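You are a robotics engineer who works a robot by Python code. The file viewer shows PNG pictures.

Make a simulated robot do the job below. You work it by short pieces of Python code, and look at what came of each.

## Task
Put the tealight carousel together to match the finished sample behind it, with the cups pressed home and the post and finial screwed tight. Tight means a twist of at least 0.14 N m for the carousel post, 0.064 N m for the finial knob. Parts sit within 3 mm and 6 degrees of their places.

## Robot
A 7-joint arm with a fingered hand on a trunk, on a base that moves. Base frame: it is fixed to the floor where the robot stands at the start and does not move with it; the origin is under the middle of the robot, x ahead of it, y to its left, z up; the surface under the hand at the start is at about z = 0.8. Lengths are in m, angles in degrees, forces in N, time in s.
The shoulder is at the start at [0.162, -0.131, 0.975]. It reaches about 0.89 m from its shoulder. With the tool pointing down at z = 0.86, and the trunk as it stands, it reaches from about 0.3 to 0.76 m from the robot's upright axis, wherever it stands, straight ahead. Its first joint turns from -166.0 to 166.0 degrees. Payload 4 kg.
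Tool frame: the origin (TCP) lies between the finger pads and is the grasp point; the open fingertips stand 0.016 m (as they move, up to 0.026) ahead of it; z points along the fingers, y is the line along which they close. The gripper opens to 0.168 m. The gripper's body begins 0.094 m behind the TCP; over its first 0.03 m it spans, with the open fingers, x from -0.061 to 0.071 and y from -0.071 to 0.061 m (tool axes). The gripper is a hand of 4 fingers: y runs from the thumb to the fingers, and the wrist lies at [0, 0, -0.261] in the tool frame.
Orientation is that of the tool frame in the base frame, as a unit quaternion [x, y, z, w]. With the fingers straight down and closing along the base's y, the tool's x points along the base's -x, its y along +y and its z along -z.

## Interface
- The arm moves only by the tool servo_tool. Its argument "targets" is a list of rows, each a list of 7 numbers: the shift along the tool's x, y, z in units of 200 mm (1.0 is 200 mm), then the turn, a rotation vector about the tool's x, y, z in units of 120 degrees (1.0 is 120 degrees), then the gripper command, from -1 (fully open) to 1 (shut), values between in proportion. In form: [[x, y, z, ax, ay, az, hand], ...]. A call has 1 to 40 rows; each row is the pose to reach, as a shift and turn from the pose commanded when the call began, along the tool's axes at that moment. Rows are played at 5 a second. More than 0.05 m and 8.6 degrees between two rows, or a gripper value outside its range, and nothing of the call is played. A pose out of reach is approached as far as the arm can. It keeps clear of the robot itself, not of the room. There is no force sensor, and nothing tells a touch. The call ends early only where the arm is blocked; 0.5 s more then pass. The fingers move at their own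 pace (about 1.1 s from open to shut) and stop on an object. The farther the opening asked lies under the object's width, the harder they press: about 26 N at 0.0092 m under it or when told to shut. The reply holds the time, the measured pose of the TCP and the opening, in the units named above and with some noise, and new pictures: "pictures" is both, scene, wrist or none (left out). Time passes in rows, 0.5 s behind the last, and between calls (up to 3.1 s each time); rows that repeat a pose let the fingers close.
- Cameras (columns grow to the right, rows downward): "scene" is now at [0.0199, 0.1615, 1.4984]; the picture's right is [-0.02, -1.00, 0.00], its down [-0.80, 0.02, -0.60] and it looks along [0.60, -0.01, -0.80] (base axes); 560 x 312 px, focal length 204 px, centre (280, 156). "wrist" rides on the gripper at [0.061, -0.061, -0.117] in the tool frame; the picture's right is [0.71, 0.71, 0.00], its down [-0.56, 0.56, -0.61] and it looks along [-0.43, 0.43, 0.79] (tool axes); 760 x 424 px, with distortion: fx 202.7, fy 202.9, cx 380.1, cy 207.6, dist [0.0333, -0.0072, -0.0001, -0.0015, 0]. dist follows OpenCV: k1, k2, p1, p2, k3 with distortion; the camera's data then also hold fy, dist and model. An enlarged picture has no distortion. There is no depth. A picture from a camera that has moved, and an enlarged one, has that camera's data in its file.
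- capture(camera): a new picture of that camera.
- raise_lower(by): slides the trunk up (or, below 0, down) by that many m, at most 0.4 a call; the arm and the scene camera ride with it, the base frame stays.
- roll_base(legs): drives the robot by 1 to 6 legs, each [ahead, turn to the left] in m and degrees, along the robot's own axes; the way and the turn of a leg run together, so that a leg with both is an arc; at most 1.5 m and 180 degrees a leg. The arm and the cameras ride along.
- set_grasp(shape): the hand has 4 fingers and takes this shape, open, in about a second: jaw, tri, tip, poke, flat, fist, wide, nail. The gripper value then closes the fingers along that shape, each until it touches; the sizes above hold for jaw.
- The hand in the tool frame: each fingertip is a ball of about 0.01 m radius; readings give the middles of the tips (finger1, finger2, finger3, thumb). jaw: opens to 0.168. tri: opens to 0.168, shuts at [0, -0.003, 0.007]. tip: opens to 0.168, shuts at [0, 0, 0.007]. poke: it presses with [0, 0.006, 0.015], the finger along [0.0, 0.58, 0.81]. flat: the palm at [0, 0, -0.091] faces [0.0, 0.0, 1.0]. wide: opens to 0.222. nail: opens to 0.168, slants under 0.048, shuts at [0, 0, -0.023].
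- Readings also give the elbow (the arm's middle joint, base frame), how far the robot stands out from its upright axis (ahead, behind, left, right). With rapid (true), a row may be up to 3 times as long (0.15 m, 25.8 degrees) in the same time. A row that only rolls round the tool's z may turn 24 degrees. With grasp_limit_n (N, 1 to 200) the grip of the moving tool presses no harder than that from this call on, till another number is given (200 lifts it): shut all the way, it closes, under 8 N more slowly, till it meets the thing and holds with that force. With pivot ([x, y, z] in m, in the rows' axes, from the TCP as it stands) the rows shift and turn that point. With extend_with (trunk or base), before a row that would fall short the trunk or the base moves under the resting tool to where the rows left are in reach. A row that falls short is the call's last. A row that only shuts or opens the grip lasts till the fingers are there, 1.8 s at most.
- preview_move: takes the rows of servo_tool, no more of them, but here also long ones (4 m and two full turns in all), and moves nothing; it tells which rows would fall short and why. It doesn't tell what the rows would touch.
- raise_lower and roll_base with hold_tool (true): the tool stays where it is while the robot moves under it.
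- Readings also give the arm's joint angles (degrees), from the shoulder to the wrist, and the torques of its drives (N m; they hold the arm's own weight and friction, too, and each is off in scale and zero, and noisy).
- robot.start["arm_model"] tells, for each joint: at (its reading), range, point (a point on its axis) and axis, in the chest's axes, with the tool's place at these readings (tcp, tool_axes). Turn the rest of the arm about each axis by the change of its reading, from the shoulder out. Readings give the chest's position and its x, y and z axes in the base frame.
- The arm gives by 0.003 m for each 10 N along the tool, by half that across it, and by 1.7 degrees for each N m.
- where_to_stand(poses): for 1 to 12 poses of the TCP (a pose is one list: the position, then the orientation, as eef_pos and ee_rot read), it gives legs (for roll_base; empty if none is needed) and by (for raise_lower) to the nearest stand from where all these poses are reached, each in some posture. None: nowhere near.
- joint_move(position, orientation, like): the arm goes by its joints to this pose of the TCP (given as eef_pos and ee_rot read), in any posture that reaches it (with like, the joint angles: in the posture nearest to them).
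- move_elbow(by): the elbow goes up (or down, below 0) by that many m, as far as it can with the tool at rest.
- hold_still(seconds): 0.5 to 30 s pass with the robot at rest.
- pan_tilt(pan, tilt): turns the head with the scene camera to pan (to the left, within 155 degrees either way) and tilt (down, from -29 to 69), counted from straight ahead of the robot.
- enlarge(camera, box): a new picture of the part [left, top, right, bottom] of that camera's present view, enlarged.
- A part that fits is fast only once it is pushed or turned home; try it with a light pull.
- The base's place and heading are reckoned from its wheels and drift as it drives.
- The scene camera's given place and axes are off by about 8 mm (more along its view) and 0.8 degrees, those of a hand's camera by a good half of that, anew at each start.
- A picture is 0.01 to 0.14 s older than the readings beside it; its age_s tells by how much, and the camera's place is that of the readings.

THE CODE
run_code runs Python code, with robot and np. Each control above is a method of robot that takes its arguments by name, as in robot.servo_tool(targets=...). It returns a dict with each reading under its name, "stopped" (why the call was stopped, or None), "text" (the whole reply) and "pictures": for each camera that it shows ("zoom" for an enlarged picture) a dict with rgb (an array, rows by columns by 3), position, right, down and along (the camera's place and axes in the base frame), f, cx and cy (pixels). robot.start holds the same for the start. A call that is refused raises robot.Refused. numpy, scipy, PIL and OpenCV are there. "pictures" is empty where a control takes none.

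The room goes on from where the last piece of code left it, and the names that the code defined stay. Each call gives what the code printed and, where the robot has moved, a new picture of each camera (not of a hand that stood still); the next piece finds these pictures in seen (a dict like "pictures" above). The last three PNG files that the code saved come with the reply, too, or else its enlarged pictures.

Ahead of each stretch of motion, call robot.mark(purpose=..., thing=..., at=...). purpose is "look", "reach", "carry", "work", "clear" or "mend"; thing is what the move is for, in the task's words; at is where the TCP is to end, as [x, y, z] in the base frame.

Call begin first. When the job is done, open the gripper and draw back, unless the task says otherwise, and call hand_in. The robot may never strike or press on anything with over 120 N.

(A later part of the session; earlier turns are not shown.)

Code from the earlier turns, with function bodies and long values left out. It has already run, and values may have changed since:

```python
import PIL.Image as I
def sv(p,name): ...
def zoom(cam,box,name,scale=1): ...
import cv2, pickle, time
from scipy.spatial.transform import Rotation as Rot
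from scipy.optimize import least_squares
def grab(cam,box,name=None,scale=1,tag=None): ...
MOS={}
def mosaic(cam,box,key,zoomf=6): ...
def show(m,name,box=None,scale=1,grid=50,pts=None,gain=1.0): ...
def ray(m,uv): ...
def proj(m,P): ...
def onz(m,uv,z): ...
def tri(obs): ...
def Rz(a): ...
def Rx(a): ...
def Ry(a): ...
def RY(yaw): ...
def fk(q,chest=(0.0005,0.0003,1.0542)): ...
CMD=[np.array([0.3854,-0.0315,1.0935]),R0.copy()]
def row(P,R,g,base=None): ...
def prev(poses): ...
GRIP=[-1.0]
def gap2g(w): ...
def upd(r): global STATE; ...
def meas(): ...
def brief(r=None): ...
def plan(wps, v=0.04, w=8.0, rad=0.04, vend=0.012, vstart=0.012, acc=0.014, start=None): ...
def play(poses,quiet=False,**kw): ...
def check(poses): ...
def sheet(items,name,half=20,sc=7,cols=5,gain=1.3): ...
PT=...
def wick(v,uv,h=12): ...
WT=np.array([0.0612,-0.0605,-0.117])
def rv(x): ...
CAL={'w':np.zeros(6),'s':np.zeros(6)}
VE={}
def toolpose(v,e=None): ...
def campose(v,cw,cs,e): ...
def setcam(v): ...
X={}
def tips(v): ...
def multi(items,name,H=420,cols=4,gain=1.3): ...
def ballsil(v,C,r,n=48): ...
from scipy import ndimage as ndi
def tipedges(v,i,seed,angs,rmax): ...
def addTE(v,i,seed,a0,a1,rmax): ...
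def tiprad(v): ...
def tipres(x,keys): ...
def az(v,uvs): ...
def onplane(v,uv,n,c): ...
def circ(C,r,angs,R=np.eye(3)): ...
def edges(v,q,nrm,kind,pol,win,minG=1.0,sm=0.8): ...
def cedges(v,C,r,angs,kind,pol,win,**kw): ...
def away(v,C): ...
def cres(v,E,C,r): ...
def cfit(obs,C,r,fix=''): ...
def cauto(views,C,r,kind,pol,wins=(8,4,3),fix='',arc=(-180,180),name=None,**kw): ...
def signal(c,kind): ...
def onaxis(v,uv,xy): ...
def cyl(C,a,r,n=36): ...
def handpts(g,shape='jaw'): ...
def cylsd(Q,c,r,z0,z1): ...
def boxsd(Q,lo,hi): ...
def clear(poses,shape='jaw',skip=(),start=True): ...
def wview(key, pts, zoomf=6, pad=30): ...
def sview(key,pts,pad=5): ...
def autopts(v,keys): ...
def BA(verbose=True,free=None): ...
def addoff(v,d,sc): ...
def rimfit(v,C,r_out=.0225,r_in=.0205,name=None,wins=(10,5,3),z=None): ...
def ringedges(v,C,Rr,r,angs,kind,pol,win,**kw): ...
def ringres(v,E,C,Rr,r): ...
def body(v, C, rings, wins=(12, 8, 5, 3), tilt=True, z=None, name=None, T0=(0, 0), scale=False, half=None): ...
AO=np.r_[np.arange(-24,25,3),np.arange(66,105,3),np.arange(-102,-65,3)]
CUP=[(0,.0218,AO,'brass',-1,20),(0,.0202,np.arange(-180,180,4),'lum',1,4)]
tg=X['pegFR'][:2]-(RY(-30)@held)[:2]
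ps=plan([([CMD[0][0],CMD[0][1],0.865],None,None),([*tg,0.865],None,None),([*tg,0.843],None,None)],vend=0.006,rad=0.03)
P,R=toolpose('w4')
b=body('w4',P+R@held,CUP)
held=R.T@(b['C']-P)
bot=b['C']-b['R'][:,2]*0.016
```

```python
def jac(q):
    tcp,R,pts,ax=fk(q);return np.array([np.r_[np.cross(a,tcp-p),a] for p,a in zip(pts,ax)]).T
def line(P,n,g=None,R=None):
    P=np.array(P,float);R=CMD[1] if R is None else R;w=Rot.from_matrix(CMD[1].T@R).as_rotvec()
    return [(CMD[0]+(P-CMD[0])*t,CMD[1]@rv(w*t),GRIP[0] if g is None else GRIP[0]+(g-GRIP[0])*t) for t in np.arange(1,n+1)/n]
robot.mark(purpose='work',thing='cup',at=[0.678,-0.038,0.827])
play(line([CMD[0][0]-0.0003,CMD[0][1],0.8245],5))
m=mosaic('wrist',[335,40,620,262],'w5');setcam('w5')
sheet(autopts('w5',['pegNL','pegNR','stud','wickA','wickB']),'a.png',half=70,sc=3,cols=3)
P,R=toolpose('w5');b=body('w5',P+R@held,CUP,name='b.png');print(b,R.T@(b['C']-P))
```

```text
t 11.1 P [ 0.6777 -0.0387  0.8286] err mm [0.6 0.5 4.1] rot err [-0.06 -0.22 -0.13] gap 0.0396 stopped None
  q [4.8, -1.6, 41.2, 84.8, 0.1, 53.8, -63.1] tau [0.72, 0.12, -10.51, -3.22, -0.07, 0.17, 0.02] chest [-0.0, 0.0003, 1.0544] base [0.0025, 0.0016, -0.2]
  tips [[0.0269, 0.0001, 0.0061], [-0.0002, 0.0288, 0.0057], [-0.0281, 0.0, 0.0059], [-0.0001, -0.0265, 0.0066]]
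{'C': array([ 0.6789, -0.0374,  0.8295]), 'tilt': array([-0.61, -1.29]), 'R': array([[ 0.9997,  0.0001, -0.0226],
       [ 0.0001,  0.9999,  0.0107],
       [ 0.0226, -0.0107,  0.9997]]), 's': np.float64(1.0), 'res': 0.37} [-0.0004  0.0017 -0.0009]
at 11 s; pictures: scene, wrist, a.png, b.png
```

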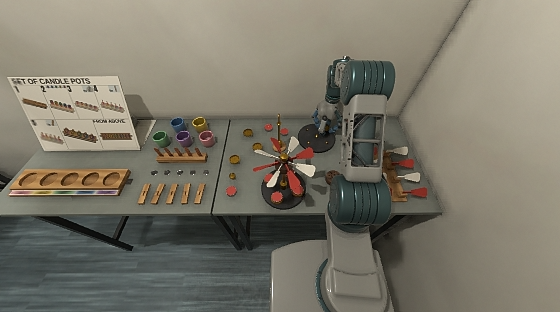

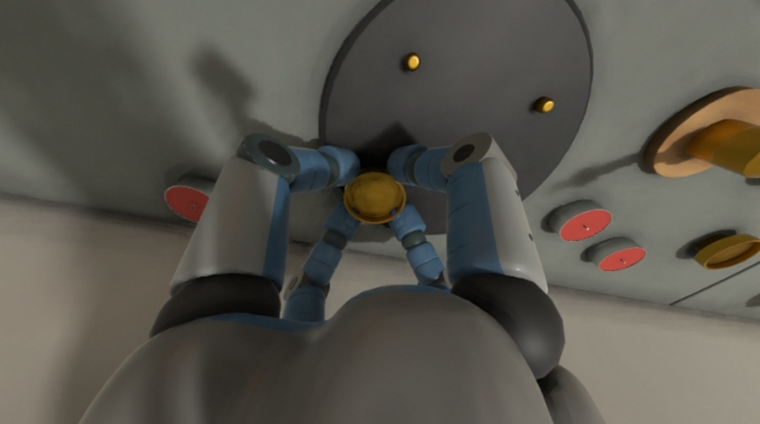

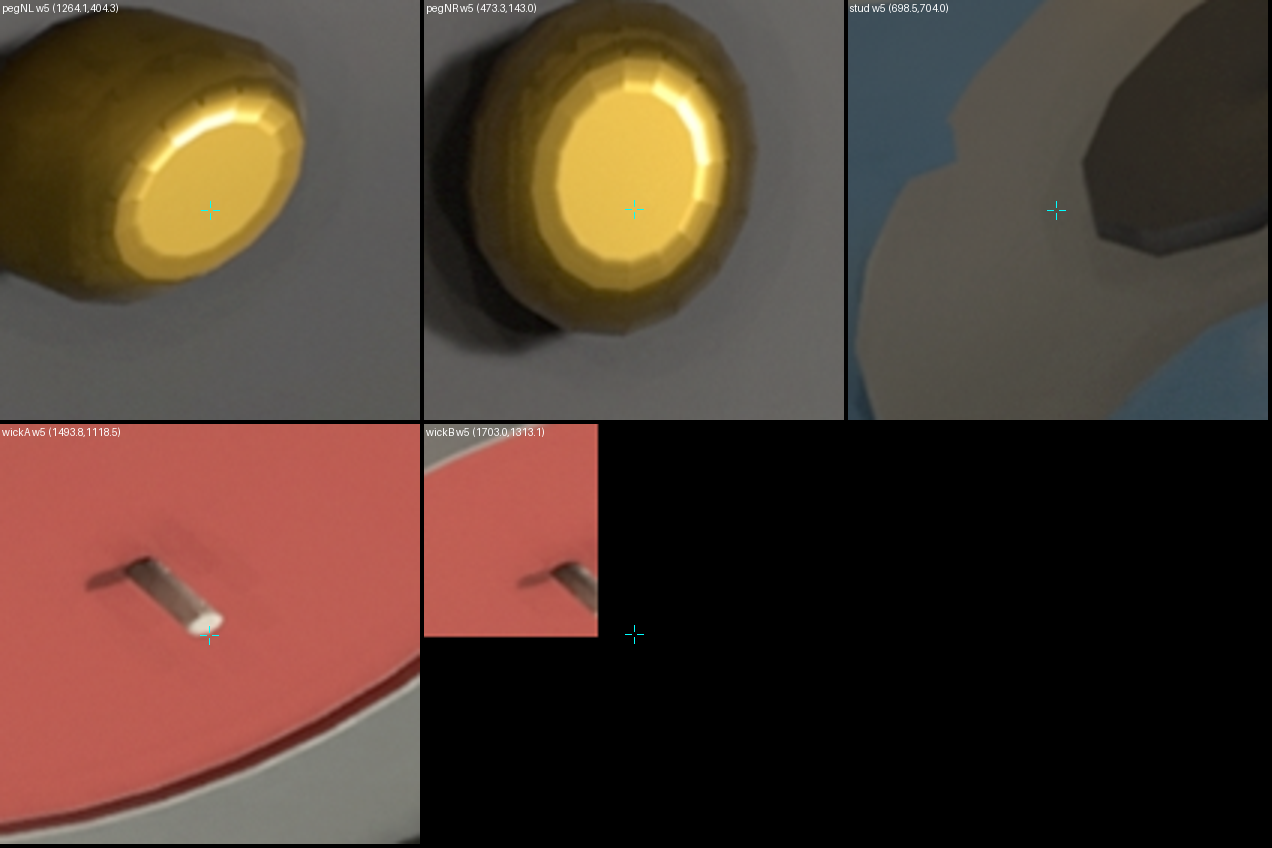

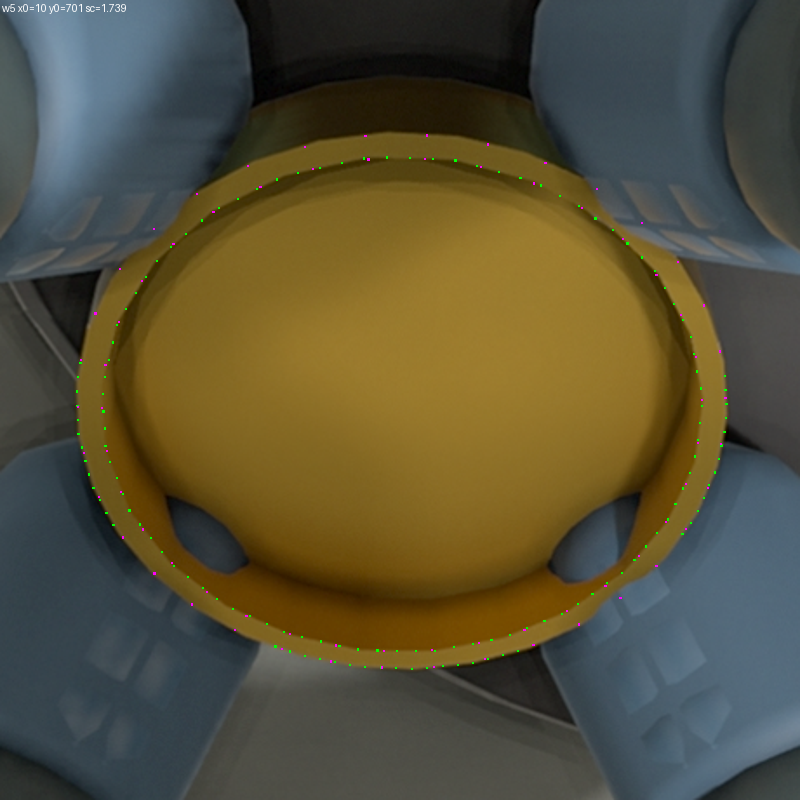

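```python
def crop(v,uv,h):
    x,y=int(uv[0]),int(uv[1]);return np.asarray(I.fromarray(MOS[v]['rgb']).crop([x-h,y-h,x+h+1,y+h+1])).astype(np.float32),np.array([x-h,y-h])
def inview(v,uv,h):
    H,W=MOS[v]['rgb'].shape[:2];return h<uv[0]<W-h and h<uv[1]<H-h
def findpeg(v,C,r=0.0024):
    uv=proj(v,C);e=proj(v,circ(C,r,np.arange(0,360,15)))-uv;rad=np.abs(e).max();h=int(rad*2+25)
    if not inview(v,uv,rad+8): return None
    c,o=crop(v,uv,h);g=cv2.GaussianBlur(np.minimum(c[...,0],235)-0.5*c[...,2],(0,0),1)
    k=np.zeros((int(2*rad+13)|1,)*2,np.float32);cc=k.shape[0]//2;k2=k.copy()
    cv2.fillPoly(k,[np.round((e+cc)*16).astype(np.int32)],1,cv2.LINE_AA,4);cv2.fillPoly(k2,[np.round((e*(1+5/rad)+cc)*16).astype(np.int32)],1,cv2.LINE_AA,4);k2-=k
    t=np.minimum(g,np.percentile(g,100-50*k.sum()/g.size))
    sc=cv2.filter2D(t,-1,k/k.sum()-k2/k2.sum());j,i=np.unravel_index(sc.argmax(),sc.shape)
    if sc.max()<15 or min(i,j)<2 or max(i,j)>2*h-2 or c[j,i,0]<c[j,i,2]+40: return None
    dx=.5*(sc[j,i-1]-sc[j,i+1])/(sc[j,i-1]-2*sc[j,i]+sc[j,i+1]);dy=.5*(sc[j-1,i]-sc[j+1,i])/(sc[j-1,i]-2*sc[j,i]+sc[j+1,i])
    return o+[i+dx+.5,j+dy+.5]
def findwick(v,C,h=28):
    uv=proj(v,C)
    if not inview(v,uv,h): return None
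    c,o=crop(v,uv,h);red=(c[...,0]-c[...,1])>25
    if red.mean()<0.6: return None
    g=cv2.GaussianBlur(c[...,1],(0,0),1.5);ins=ndi.binary_erosion(ndi.binary_fill_holes(red),iterations=3);g=np.where(ins,g,0);j,i=np.unravel_index(g.argmax(),g.shape)
    t=np.median(g[red])+0.65*(g.max()-np.median(g[red]));lab,_=ndi.label(g>t);w=(g-t)*(lab==lab[j,i]);Y,Xx=np.mgrid[:2*h+1,:2*h+1]
    return o+[(w*Xx).sum()/w.sum()+.5,(w*Y).sum()/w.sum()+.5]
def pnp(v,obs,sig=0.00012):
    m=MOS[v];Pt,Rt=toolpose(v,np.zeros(6));Q=np.array([o[0] for o in obs]);U=np.array([o[1] for o in obs])
    def f(e,det=False):
        P,R=campose(v,CAL['w'],CAL['s'],e);d=(Q-P)@R;r=d[:,:2]/d[:,2:]*m['f']+[m['cx'],m['cy']]-U
        if det: return np.linalg.norm(r,axis=1)
        z=r/np.maximum(.8,sig*m['f']/d[:,2:]);z=z/np.sqrt(np.maximum(1,np.linalg.norm(z,axis=1)/2))[:,None]
        return np.r_[z.ravel(),e[:3]/.0006,e[3:]/.001,(Pt+e[:3]+rv(e[3:])@Rt@WT-m['nom']['position'])/.0008]
    s=least_squares(f,np.zeros(6),x_scale=1e-3);VE[v]=s.x;setcam(v);return f(s.x,True)
def locate(v,keys,name=None,keep=False):
    obs=[];its=[]
    for k in keys:
        uv=findwick(v,X[k]) if 'wick' in k else findpeg(v,X[k],0.003 if k=='stud' else .0027)
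        if uv is not None: obs.append((X[k],uv));its.append((k,v,uv))
    if not obs: print('no landmarks');return
    r=pnp(v,obs);print(v,'located',np.round(1000*VE[v][:3],2),np.round(np.degrees(VE[v][3:]),2),{k[0]:round(float(q),1) for k,q in zip(its,r)})
    if name: sheet(its,name,half=50,sc=3,cols=5)
    if keep:
        for k,_,uv in its: PT[k][v]=tuple(uv)
for v in['w4','w2','w1']: print([(k,None if (u:=findpeg(v,X[k],.0027)) is None else np.round(u-PT[k][v],1)) for k in('pegNL','pegNR')])
locate('w5',['pegNL','pegNR','wickA','wickR'],'a.png')
P,R=toolpose('w5');b=body('w5',P+R@held,CUP);print(b['C'],b['tilt'],R.T@(b['C']-P))
play(line(CMD[0]-[0,0,0.005],3))
m=mosaic('wrist',[335,40,620,262],'w6');setcam('w6');locate('w6',['pegNL','pegNR','wickA'],'c.png')
P,R=toolpose('w6');b=body('w6',P+R@held,CUP,name='b.png');print(b['C'],b['tilt'],R.T@(b['C']-P))
```

```text
[('pegNL', array([-1.2,  0.5])), ('pegNR', array([ 0.8, -0.5]))]
[('pegNL', array([-0. , -0.3])), ('pegNR', array([-0.3, -0.6]))]
[('pegNL', array([ 0.3, -0.6])), ('pegNR', array([ 0.6, -0.9]))]
w5 located [0.67 0.49 0.16] [ 0.01 -0.    0.04] {'pegNL': 0.5, 'pegNR': 1.2, 'wickA': 0.2}
[ 0.6796 -0.0369  0.8297] [-0.59 -1.3 ] [-0.0004  0.0017 -0.0009]
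t 12.0 P [ 0.6778 -0.0387  0.8285] err mm [0.7 0.5 9. ] rot err [ 0.05 -0.25 -0.13] gap 0.0397 stopped None
  q [4.8, -1.6, 41.5, 84.4, -0.2, 54.1, -63.0] tau [1.37, 0.7, -7.43, -1.06, 0.31, 0.04, -0.02] chest [-0.0004, 0.0005, 1.0549] base [0.0025, 0.0016, -0.2]
  tips [[0.0269, 0.0001, 0.0061], [-0.0002, 0.0288, 0.0057], [-0.0281, 0.0, 0.0059], [-0.0001, -0.0265, 0.0066]]
w6 located [0.6  0.46 0.29] [0.02 0.   0.08] {'pegNL': 0.6, 'pegNR': 1.7, 'wickA': 0.5}
[ 0.6797 -0.0369  0.8296] [-0.35 -0.91] [-0.0005  0.0018 -0.0008]
at 12 s; pictures: scene, wrist, a.png, c.png, b.png
```

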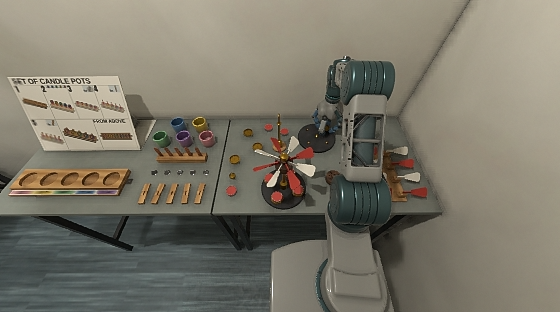

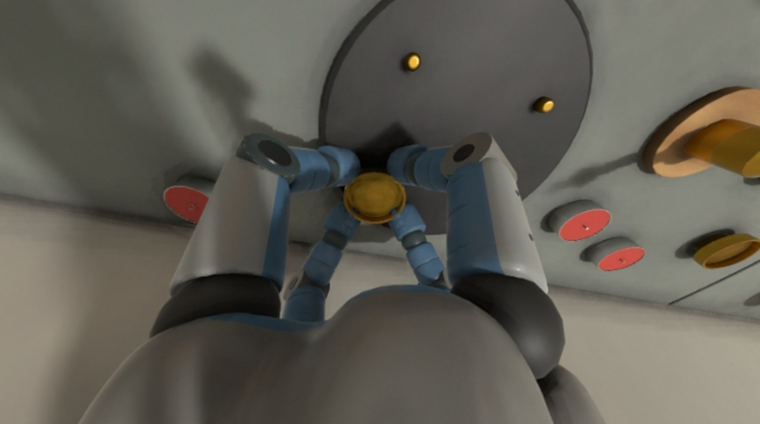

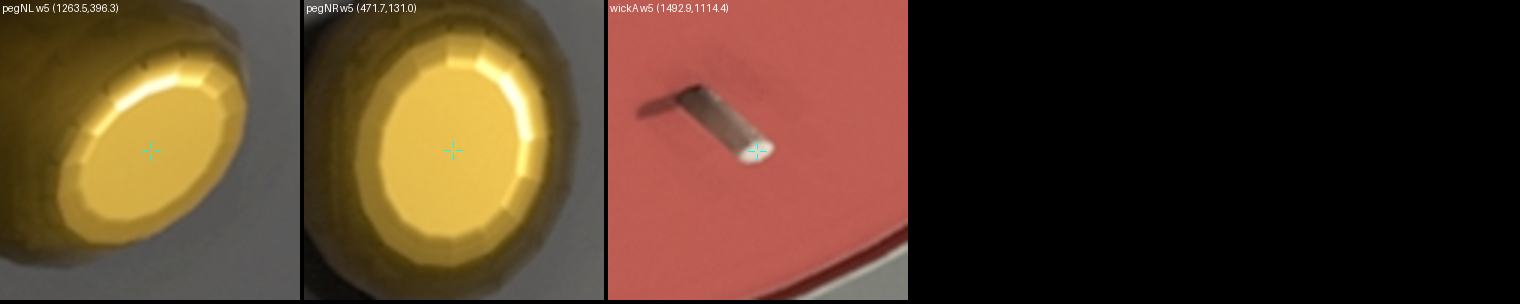

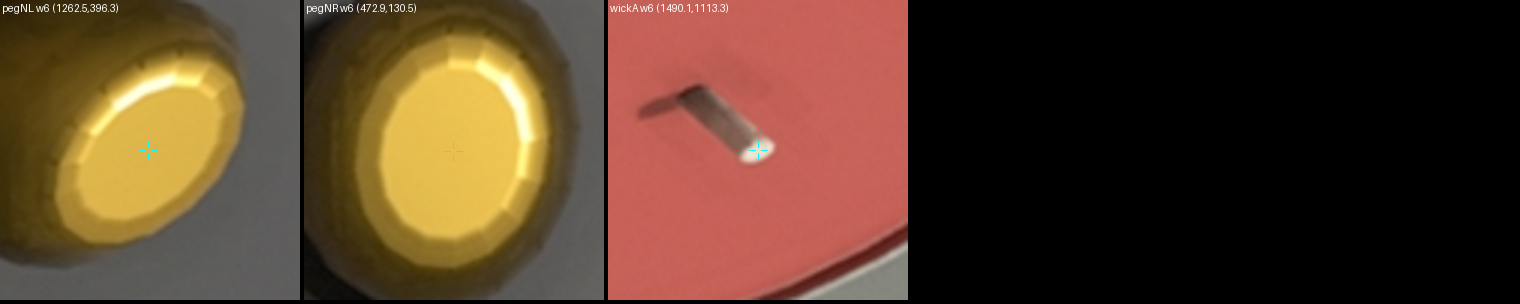

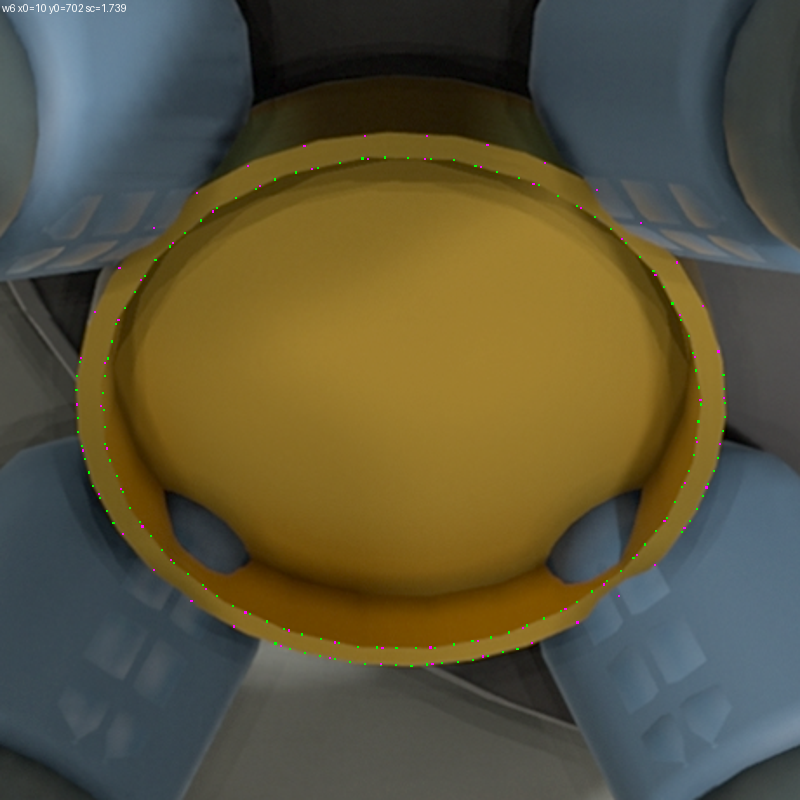

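```python
B=X['stud']
print('cup on table',body('w2',[.6457,-.1891,.8165],CUP,tilt=False)['C'])
print('base top',cauto(['s1','w0','w1','w4'],[B[0],B[1],.8095],.0847,'lum',1,arc=(-70,70),fix='xy'))
print('base bot',cauto(['s1','w0','w1','w2'],[B[0],B[1],.800],.085,'lum',1,arc=(130,240),fix='xy'))
print('base inner top',cauto(['w0','w1','w2','w4'],[B[0],B[1],.812],.0815,'lum',-1,arc=(110,250),fix='xy',wins=(4,3),minG=.3,name='a.png'))
for k in['swick1','swick2']:
    print(k,X[k],cauto(['s0','w0'],X[k]-[0,0,.0105],.0218,'brass',-1,arc=(100,260),fix='xy',wins=(3,2),name='b.png' if k=='swick2' else None))
for v in['w2']:
    C=X['pegNR'];show(v,'c.png',[*(proj(v,C)-[130,110]),*(proj(v,C)+[60,60])],5,grid=0,gain=1.5,pts=proj(v,np.vstack([circ([C[0],C[1],.812],.004,np.arange(0,360,10)),circ(C,.0027,np.arange(0,360,10))])))
```

```text
cup on table [ 0.6456 -0.1889  0.8166]
base top (array([0.6393, 0.0031, 0.81  ]), np.float64(0.08415), 0.24)
base bot (array([0.6393, 0.0031, 0.8008]), np.float64(0.08503), 0.31)
base inner top (array([0.6393, 0.0031, 0.8117]), np.float64(0.08143), 0.54)
swick1 [0.3344 0.1803 0.8414] (array([0.3344, 0.1803, 0.829 ]), np.float64(0.02176), 0.17)
swick2 [0.3621 0.1046 0.8414] (array([0.3621, 0.1046, 0.8294]), np.float64(0.02197), 0.16)
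at 12 s; pictures: a.png, b.png, c.png
```

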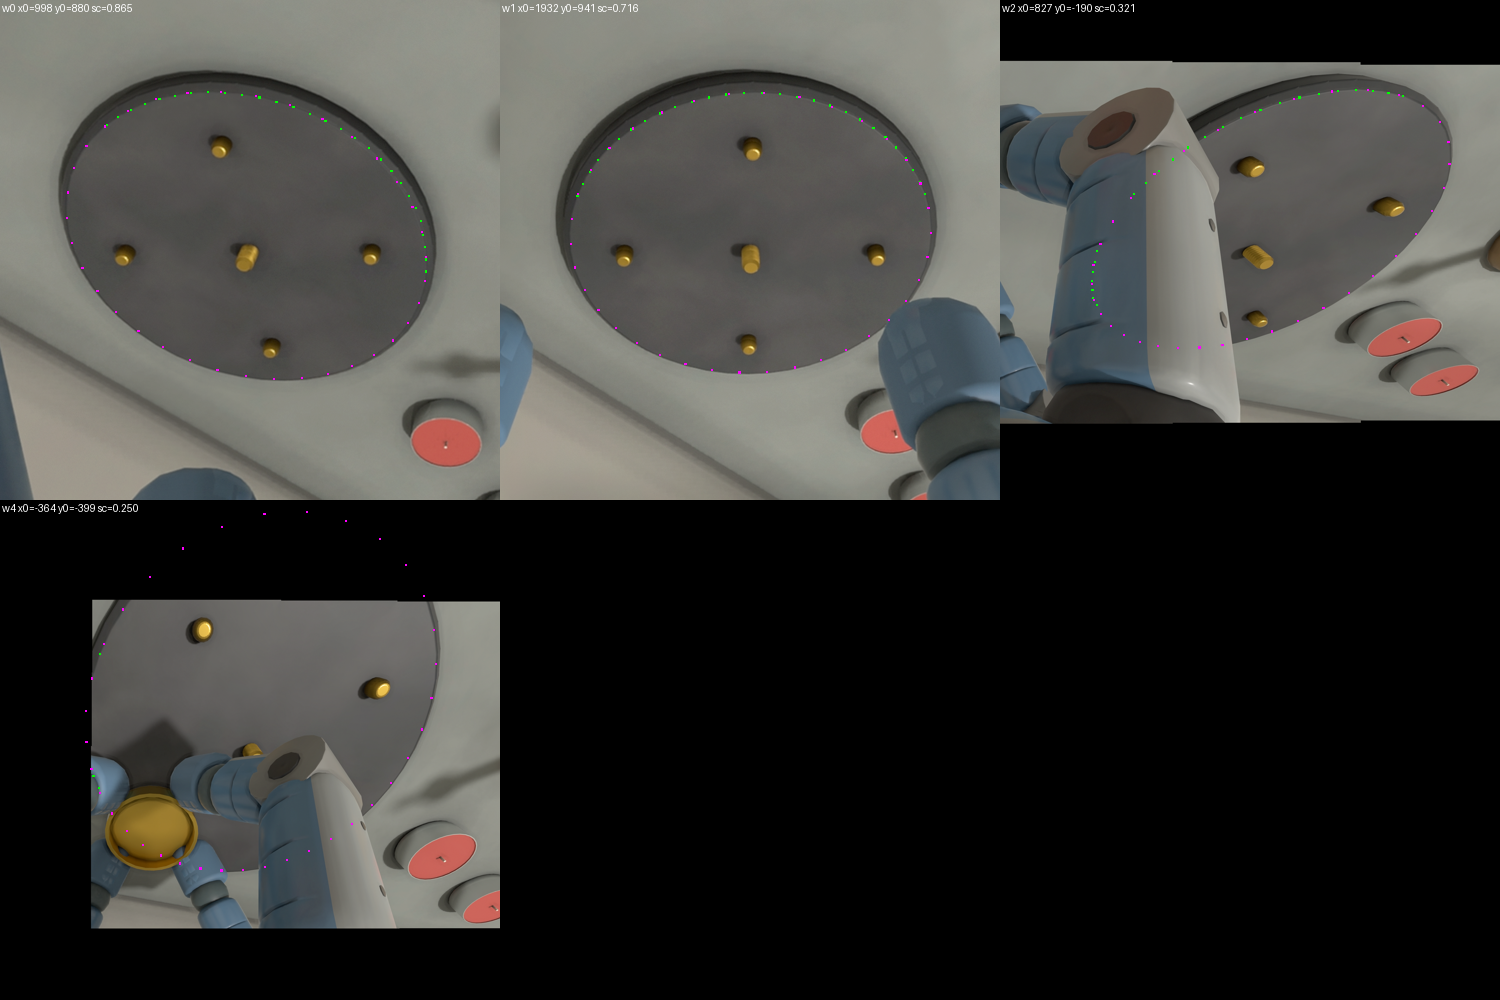

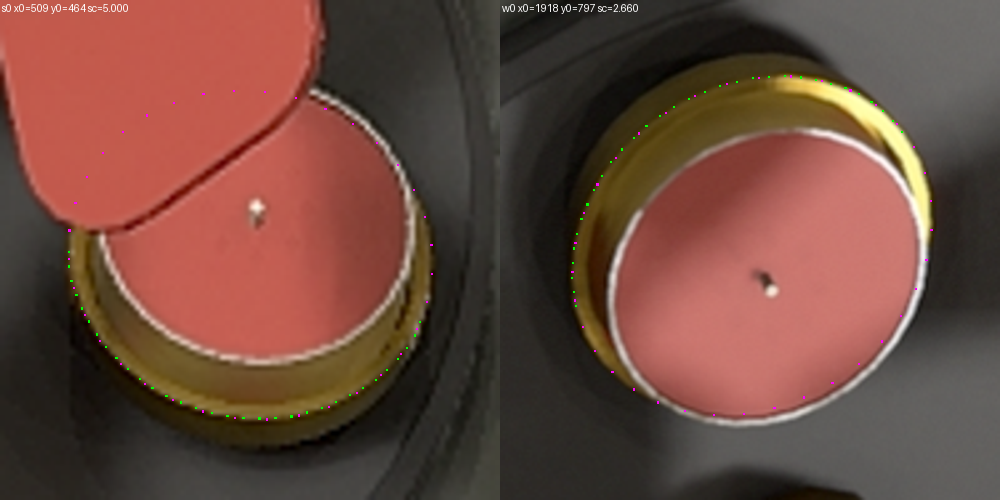

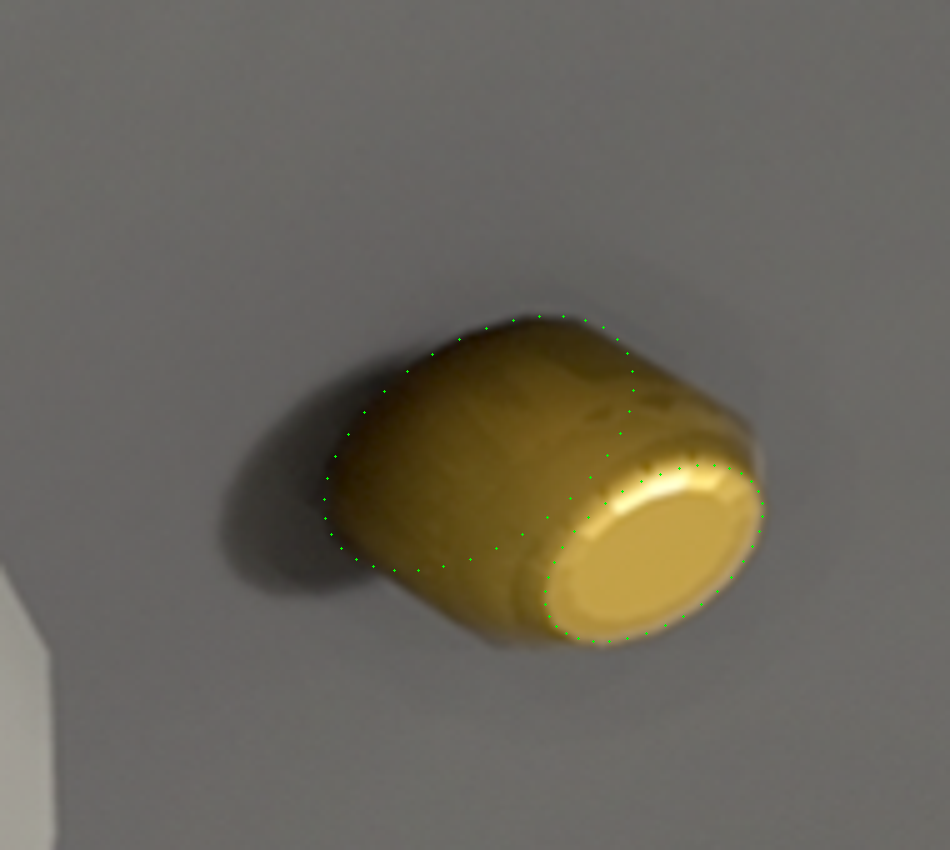

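```python
play(line([CMD[0][0],CMD[0][1],0.8335],4))
def cupcheck(v,lm,box=[335,40,620,262]):
    mosaic('wrist',box,v);setcam(v);locate(v,lm)
    P,R=toolpose(v);b=body(v,P+R@held,CUP,name='b.png');print('tool',P,'cup',b['C'],b['tilt'],'in hand',R.T@(b['C']-P),b['res']);return b
b=cupcheck('w7',['pegNL','pegNR','wickA'])
```

```text
t 13.3 P [ 0.6783 -0.04    0.8334] err mm [ 1.2 -0.8 -0.1] rot err [ 0.08 -0.14 -0.13] gap 0.0396 stopped None
  q [4.8, -1.6, 40.4, 84.9, -0.1, 54.6, -63.1] tau [1.1, 0.44, -14.77, -4.8, 0.1, 0.29, 0.01] chest [-0.0001, -0.0004, 1.0546] base [0.0025, 0.0016, -0.2]
  tips [[0.0269, 0.0001, 0.0061], [-0.0002, 0.0288, 0.0057], [-0.0281, 0.0, 0.0059], [-0.0001, -0.0265, 0.0066]]
w7 located [-0.84  1.63  0.36] [0.   0.02 0.08] {'pegNL': 1.0, 'pegNR': 1.3, 'wickA': 0.7}
tool [ 0.6775 -0.0384  0.8338] cup [ 0.6786 -0.0369  0.8349] [-1.11 -2.32] in hand [-0.0003  0.0018 -0.0011] 0.36
at 13 s; pictures: scene, wrist, b.png
```

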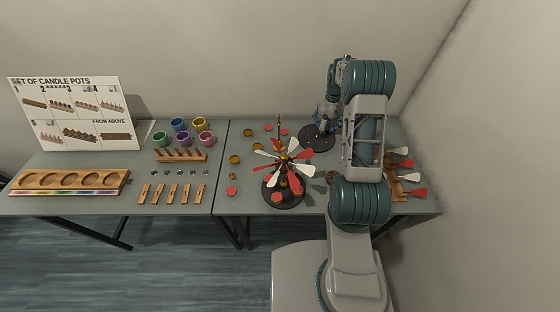

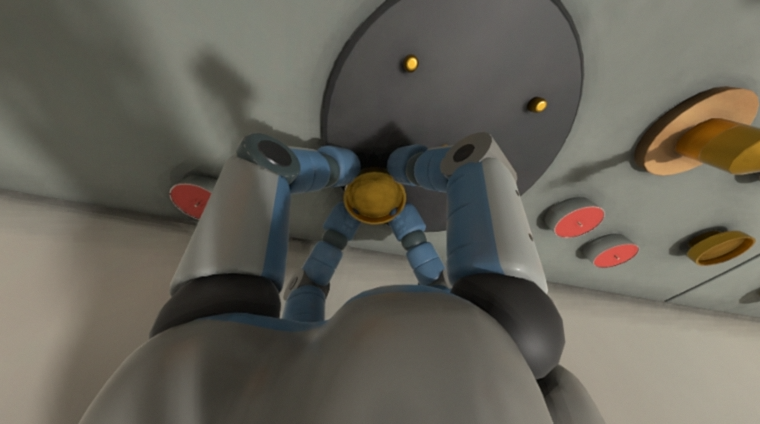

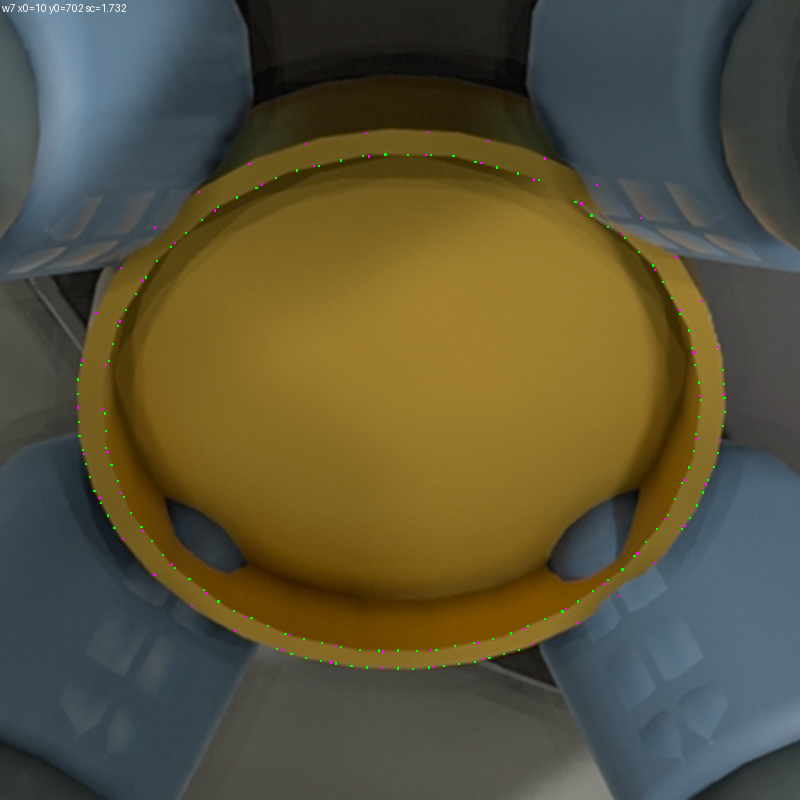

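```python
robot.mark(purpose='mend',thing='cup',at=[0.678,-0.0385,0.832])
xy=[0.6776,-0.0390]
ps=line([*xy,0.842],2);c=CMD[1]
ps+=[(np.array([*xy,z]),c,1.0) for z in(0.838,0.833,0.829,0.827)]
play(ps,quiet=True)
g=gap2g(0.052)
play([(np.array([*xy,0.827]),c,g),(np.array([0.6786,-0.0378,0.8325]),c,g),(np.array([0.6786,-0.0378,0.8325]),c,g),(np.array([0.6786,-0.0378,0.8325]),c,1.0)])
b=cupcheck('w8',['pegNL','pegNR','wickA']) if not (held:=np.array([0,0,0.003])) is None else None
```

```text
t 17.1 P [ 0.6789 -0.0378  0.8309] err mm [ 0.3  0.  -1.6] rot err [ 0.    0.   -0.13] gap 0.0482 stopped None
  q [4.8, -1.7, 41.1, 84.2, -0.1, 54.7, -63.0] tau [0.52, 0.05, -15.26, -5.19, 0.05, 0.25, -0.02] chest [-0.0, -0.0004, 1.0546] base [0.0025, 0.0016, -0.2]
  tips [[0.0278, 0.0002, 0.0044], [0.0005, 0.0289, 0.0038], [-0.0271, 0.0001, 0.0051], [-0.0003, -0.0281, 0.0045]]
w8 located [0.47 0.36 0.83] [ 0.01 -0.    0.08] {'pegNL': 0.6, 'pegNR': 1.8, 'wickA': 0.4}
tool [ 0.6794 -0.0374  0.8317] cup [ 0.6796 -0.037   0.8306] [-0.18 -0.41] in hand [0.0001 0.0005 0.0011] 0.35
at 17 s; pictures: scene, wrist, b.png
```

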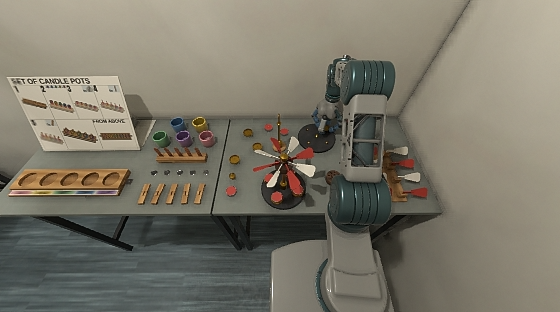

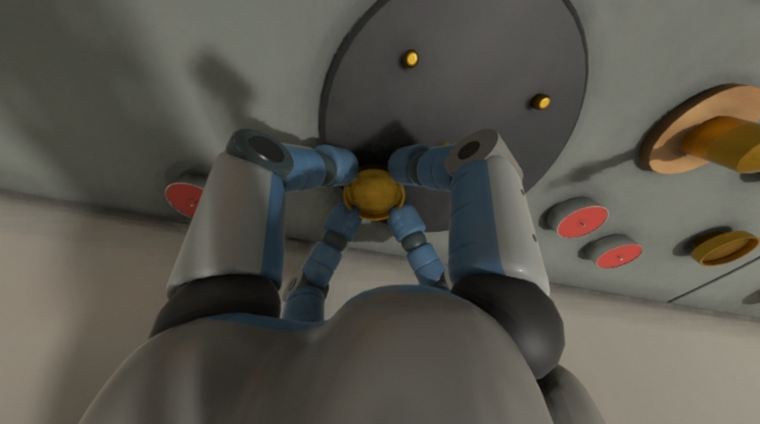

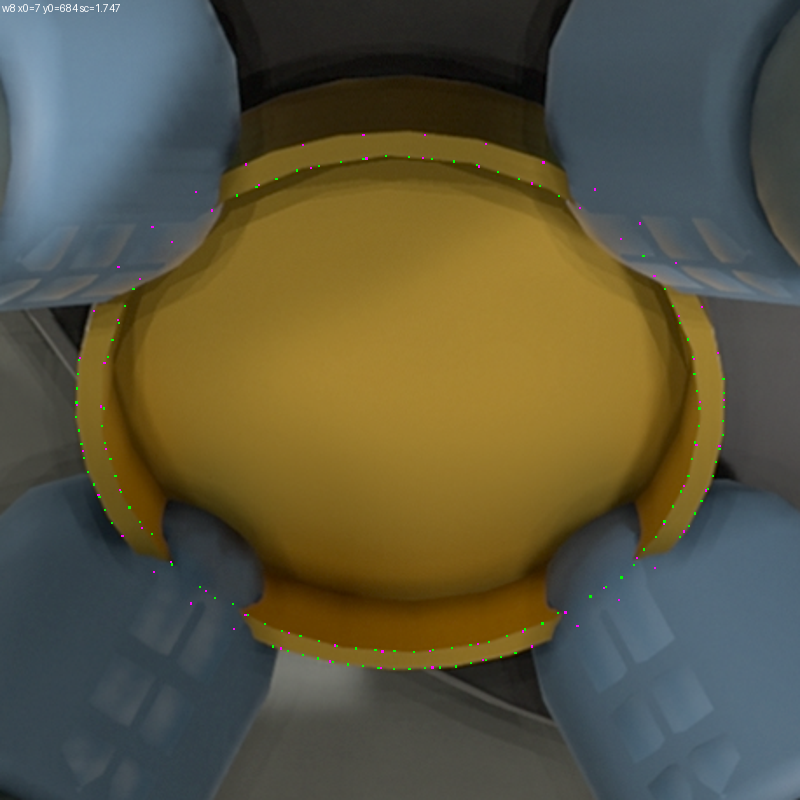

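```python
robot.mark(purpose='work',thing='cup',at=[0.679,-0.0375,0.829])
play(line([0.6786,-0.0378,0.817],5))
b=cupcheck('w9',['pegNL','pegNR','wickA'])
```

```text
t 18.3 P [ 0.6799 -0.0369  0.8278] err mm [ 1.3  0.9 10.8] rot err [ 0.1  -0.5  -0.13] gap 0.0491 stopped None
  q [4.8, -1.7, 41.7, 84.1, -0.1, 53.8, -62.9] tau [0.41, 0.08, -5.5, -0.81, 0.02, -0.55, -0.04] chest [-0.0017, 0.0003, 1.0553] base [0.0025, 0.0016, -0.2]
  tips [[0.0278, 0.0002, 0.0044], [0.0005, 0.0289, 0.0038], [-0.0271, 0.0003, 0.0041], [0.0003, -0.0273, 0.0031]]
w9 located [-0.05 -0.44  0.73] [-0.02  0.02  0.03] {'pegNL': 1.0, 'pegNR': 1.3, 'wickA': 0.3}
tool [ 0.6799 -0.0373  0.8285] cup [ 0.6801 -0.0369  0.8293] [-2.21  6.55] in hand [-0.      0.0005 -0.0007] 0.79
at 18 s; pictures: scene, wrist, b.png
```

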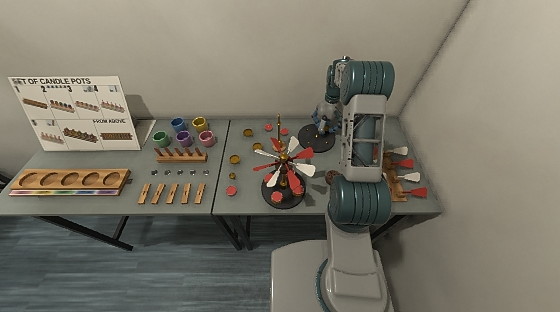

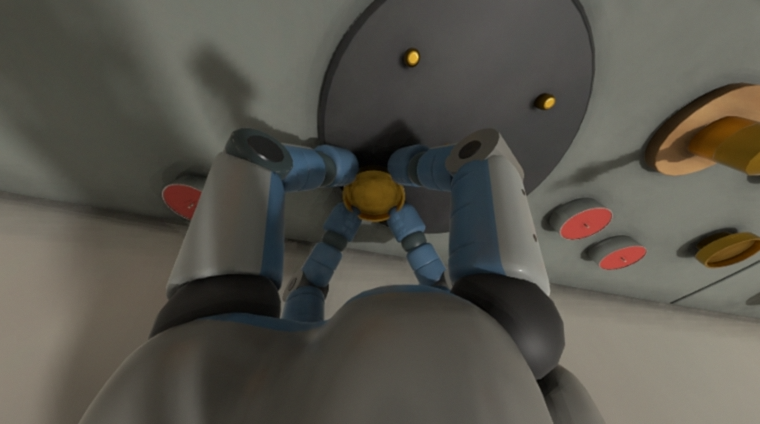

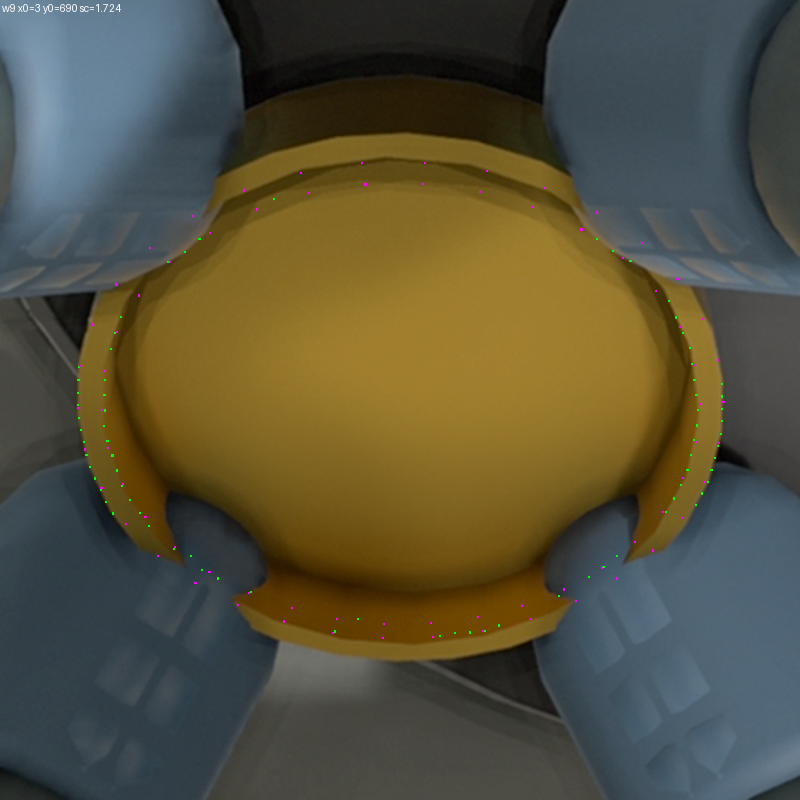

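```python
def cupfit(v,C0,name='b.png'):
    b=body(v,C0,CUP,tilt=False,wins=(16,10,6));b=body(v,b['C'],CUP,wins=(5,3),name=name);P,R=toolpose(v);b['held']=R.T@(b['C']-P)
    print(v,'tool',P,'cup',b['C'],b['tilt'],'in hand',b['held'],b['res']);return b
b=cupfit('w9',[*X['pegFR'][:2],.829])
play(line([0.6786,-0.0378,0.834],4))
mosaic('wrist',[335,40,620,262],'w10');setcam('w10');locate('w10',['pegNL','pegNR','wickA'])
b=cupfit('w10',[*X['pegFR'][:2],.830])
```

```text
w9 tool [ 0.6799 -0.0373  0.8285] cup [ 0.6801 -0.037   0.8289] [0.16 0.01] in hand [-0.0001  0.0004 -0.0003] 0.41
t 19.6 P [ 0.6785 -0.037   0.8341] err mm [-0.1  0.8  0.1] rot err [-0.03 -0.11 -0.02] gap 0.049 stopped None
  q [4.8, -1.8, 40.7, 84.3, -0.1, 54.8, -63.0] tau [0.41, 0.1, -14.45, -4.89, 0.07, 0.81, 0.03] chest [-0.0006, 0.0001, 1.0533] base [0.0026, 0.0016, -0.2]
  tips [[0.0278, 0.0002, 0.0044], [0.0005, 0.0289, 0.0038], [-0.0271, 0.0003, 0.0041], [0.0003, -0.0275, 0.0033]]
w10 located [ 0.93 -0.4  -0.76] [-0.02 -0.02  0.04] {'pegNL': 0.1, 'pegNR': 1.1, 'wickA': 0.4}
w10 tool [ 0.6794 -0.0374  0.8333] cup [ 0.6797 -0.037   0.8324] [-0.06  0.07] in hand [-0.0001  0.0005  0.0009] 0.37
at 20 s; pictures: scene, wrist, b.png
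```

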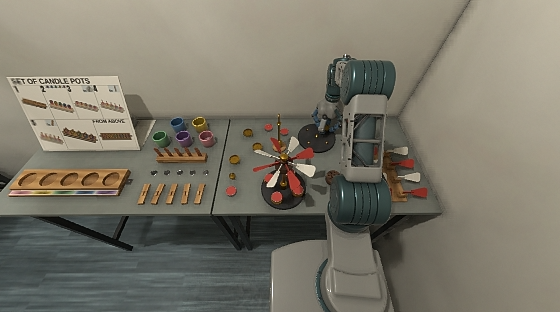

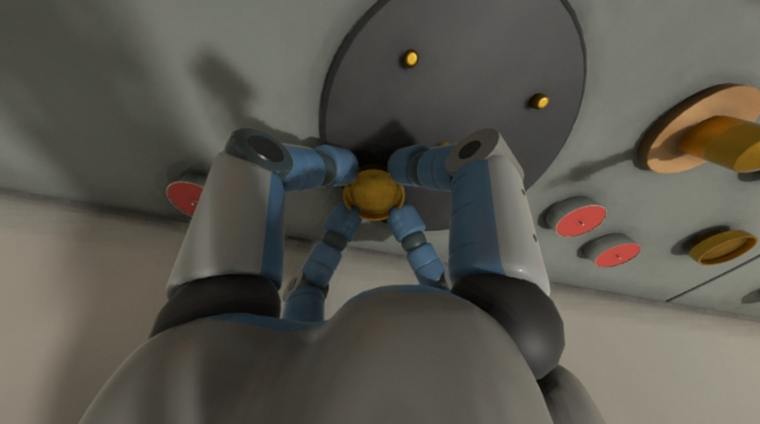

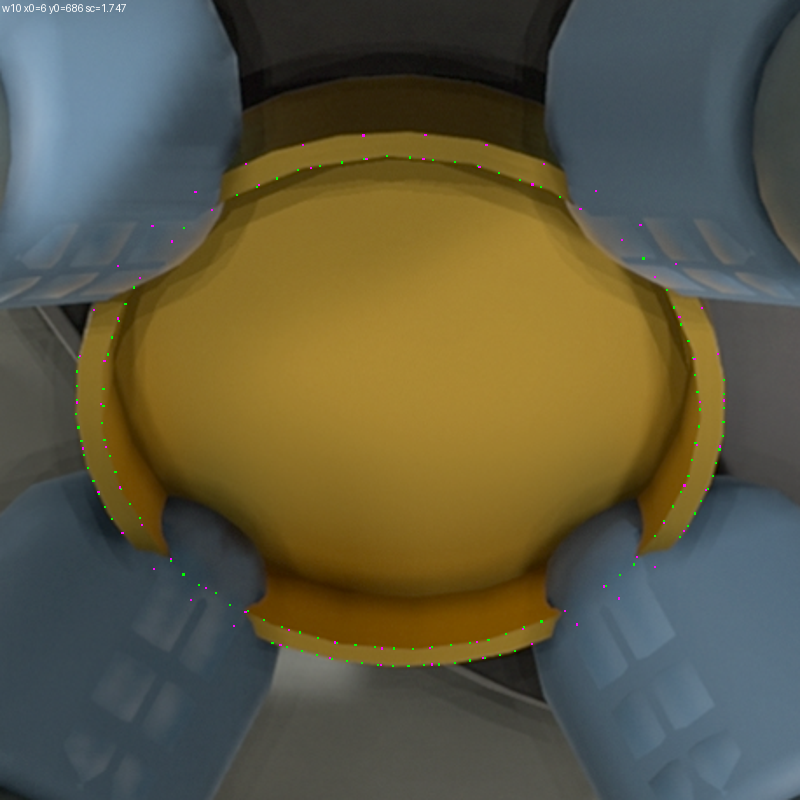

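```python
robot.mark(purpose='mend',thing='cup',at=[0.679,-0.0375,0.829])
xy=[0.6788,-0.0375];c=CMD[1]
ps=line([*xy,0.846],2)+[(np.array([*xy,z]),c,1.0) for z in(0.842,0.837,0.832,0.827,0.822,0.817,0.812,0.809)]
play(ps)
def lookcup(v,peg,z,lm,box=[335,40,620,262]):
    mosaic('wrist',box,v);setcam(v);locate(v,lm);return cupfit(v,[*X[peg][:2],z])
b=lookcup('w11','pegFR',.829,['pegNL','pegNR','wickA'])
```

```text
t 21.9 P [ 0.6796 -0.0385  0.8267] err mm [ 0.8 -1.  17.7] rot err [ 0.04 -0.72 -0.27] gap 0.0505 stopped None
  q [4.9, -1.9, 41.9, 84.3, -0.1, 53.1, -62.8] tau [0.55, 0.01, 0.7, 2.76, -0.04, -0.63, -0.07] chest [-0.0025, -0.0005, 1.0564] base [0.0025, 0.0016, -0.2]
  tips [[0.0273, 0.0002, 0.0031], [0.0, 0.0267, 0.0043], [-0.0271, 0.0003, 0.0041], [-0.0004, -0.0273, 0.0025]]
w11 located [0.37 1.17 0.15] [0.   0.   0.09] {'pegNL': 0.5, 'pegNR': 1.6, 'wickA': 0.6}
w11 tool [ 0.68   -0.0373  0.8269] cup [ 0.6801 -0.0371  0.8289] [0.21 0.12] in hand [-0.      0.0003 -0.002 ] 0.4
at 22 s; pictures: scene, wrist, b.png
```

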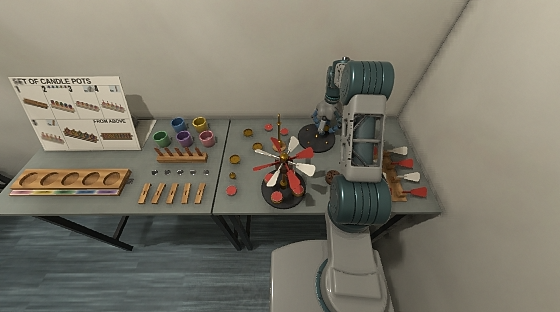

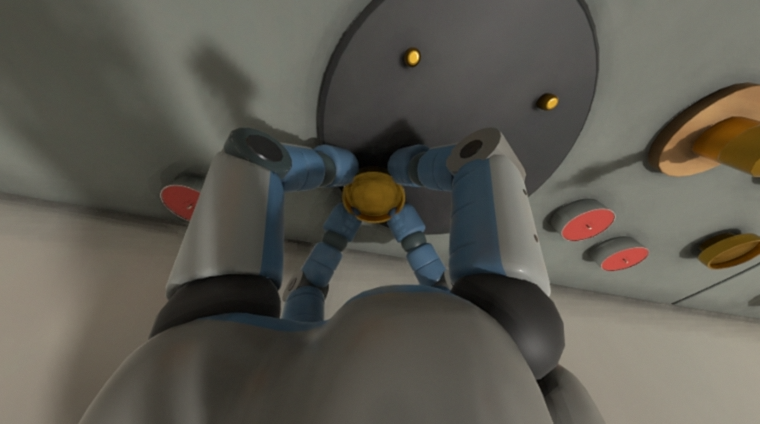

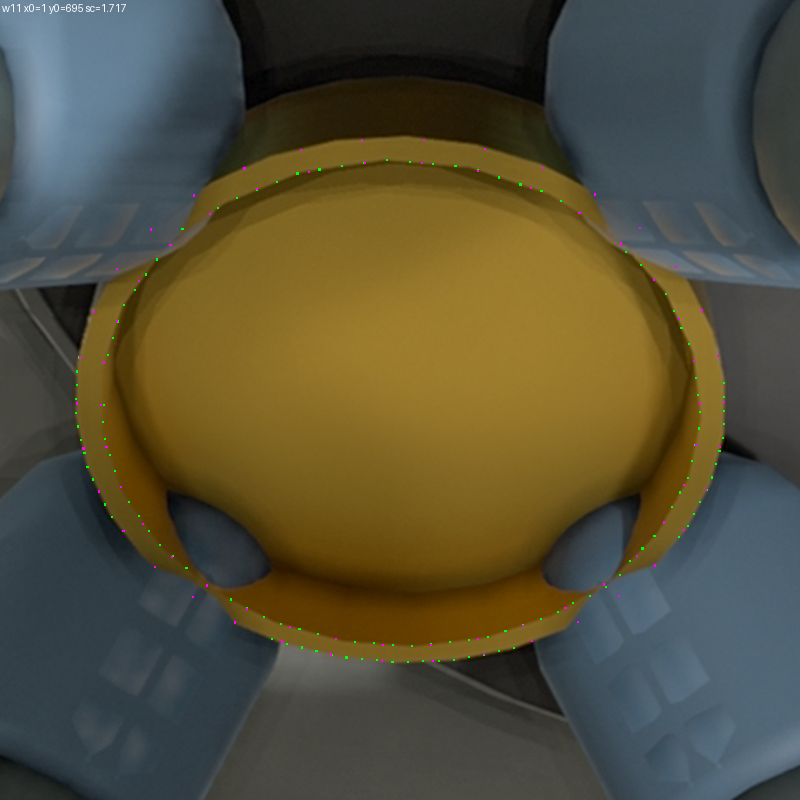

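```python
robot.mark(purpose='work',thing='cup',at=[0.679,-0.0375,0.83])
play([(np.array([*xy,z]),c,1.0) for z in(0.816,0.823,0.828,0.830,0.831)])
b=lookcup('w12','pegFR',.829,['pegNL','pegNR','wickA'])
```

```text
t 22.9 P [ 0.6799 -0.0388  0.8299] err mm [ 1.1 -1.3 -1.1] rot err [-0.03 -0.11 -0.13] gap 0.0501 stopped None
  q [4.9, -1.9, 41.3, 84.1, 0.0, 54.6, -62.9] tau [-1.03, -1.0, -16.79, -6.16, -0.34, 0.37, 0.01] chest [0.0001, -0.0004, 1.0539] base [0.0025, 0.0016, -0.2]
  tips [[0.0273, 0.0002, 0.0031], [0.0, 0.0267, 0.0043], [-0.0271, 0.0003, 0.0041], [-0.0004, -0.0273, 0.0025]]
w12 located [0.2  1.49 0.05] [-0.01  0.02  0.08] {'pegNL': 0.5, 'pegNR': 1.4, 'wickA': 0.8}
w12 tool [ 0.6801 -0.0373  0.8299] cup [ 0.6801 -0.0371  0.8292] [0.14 0.05] in hand [0.0001 0.0002 0.0007] 0.37
at 23 s; pictures: scene, wrist, b.png
```

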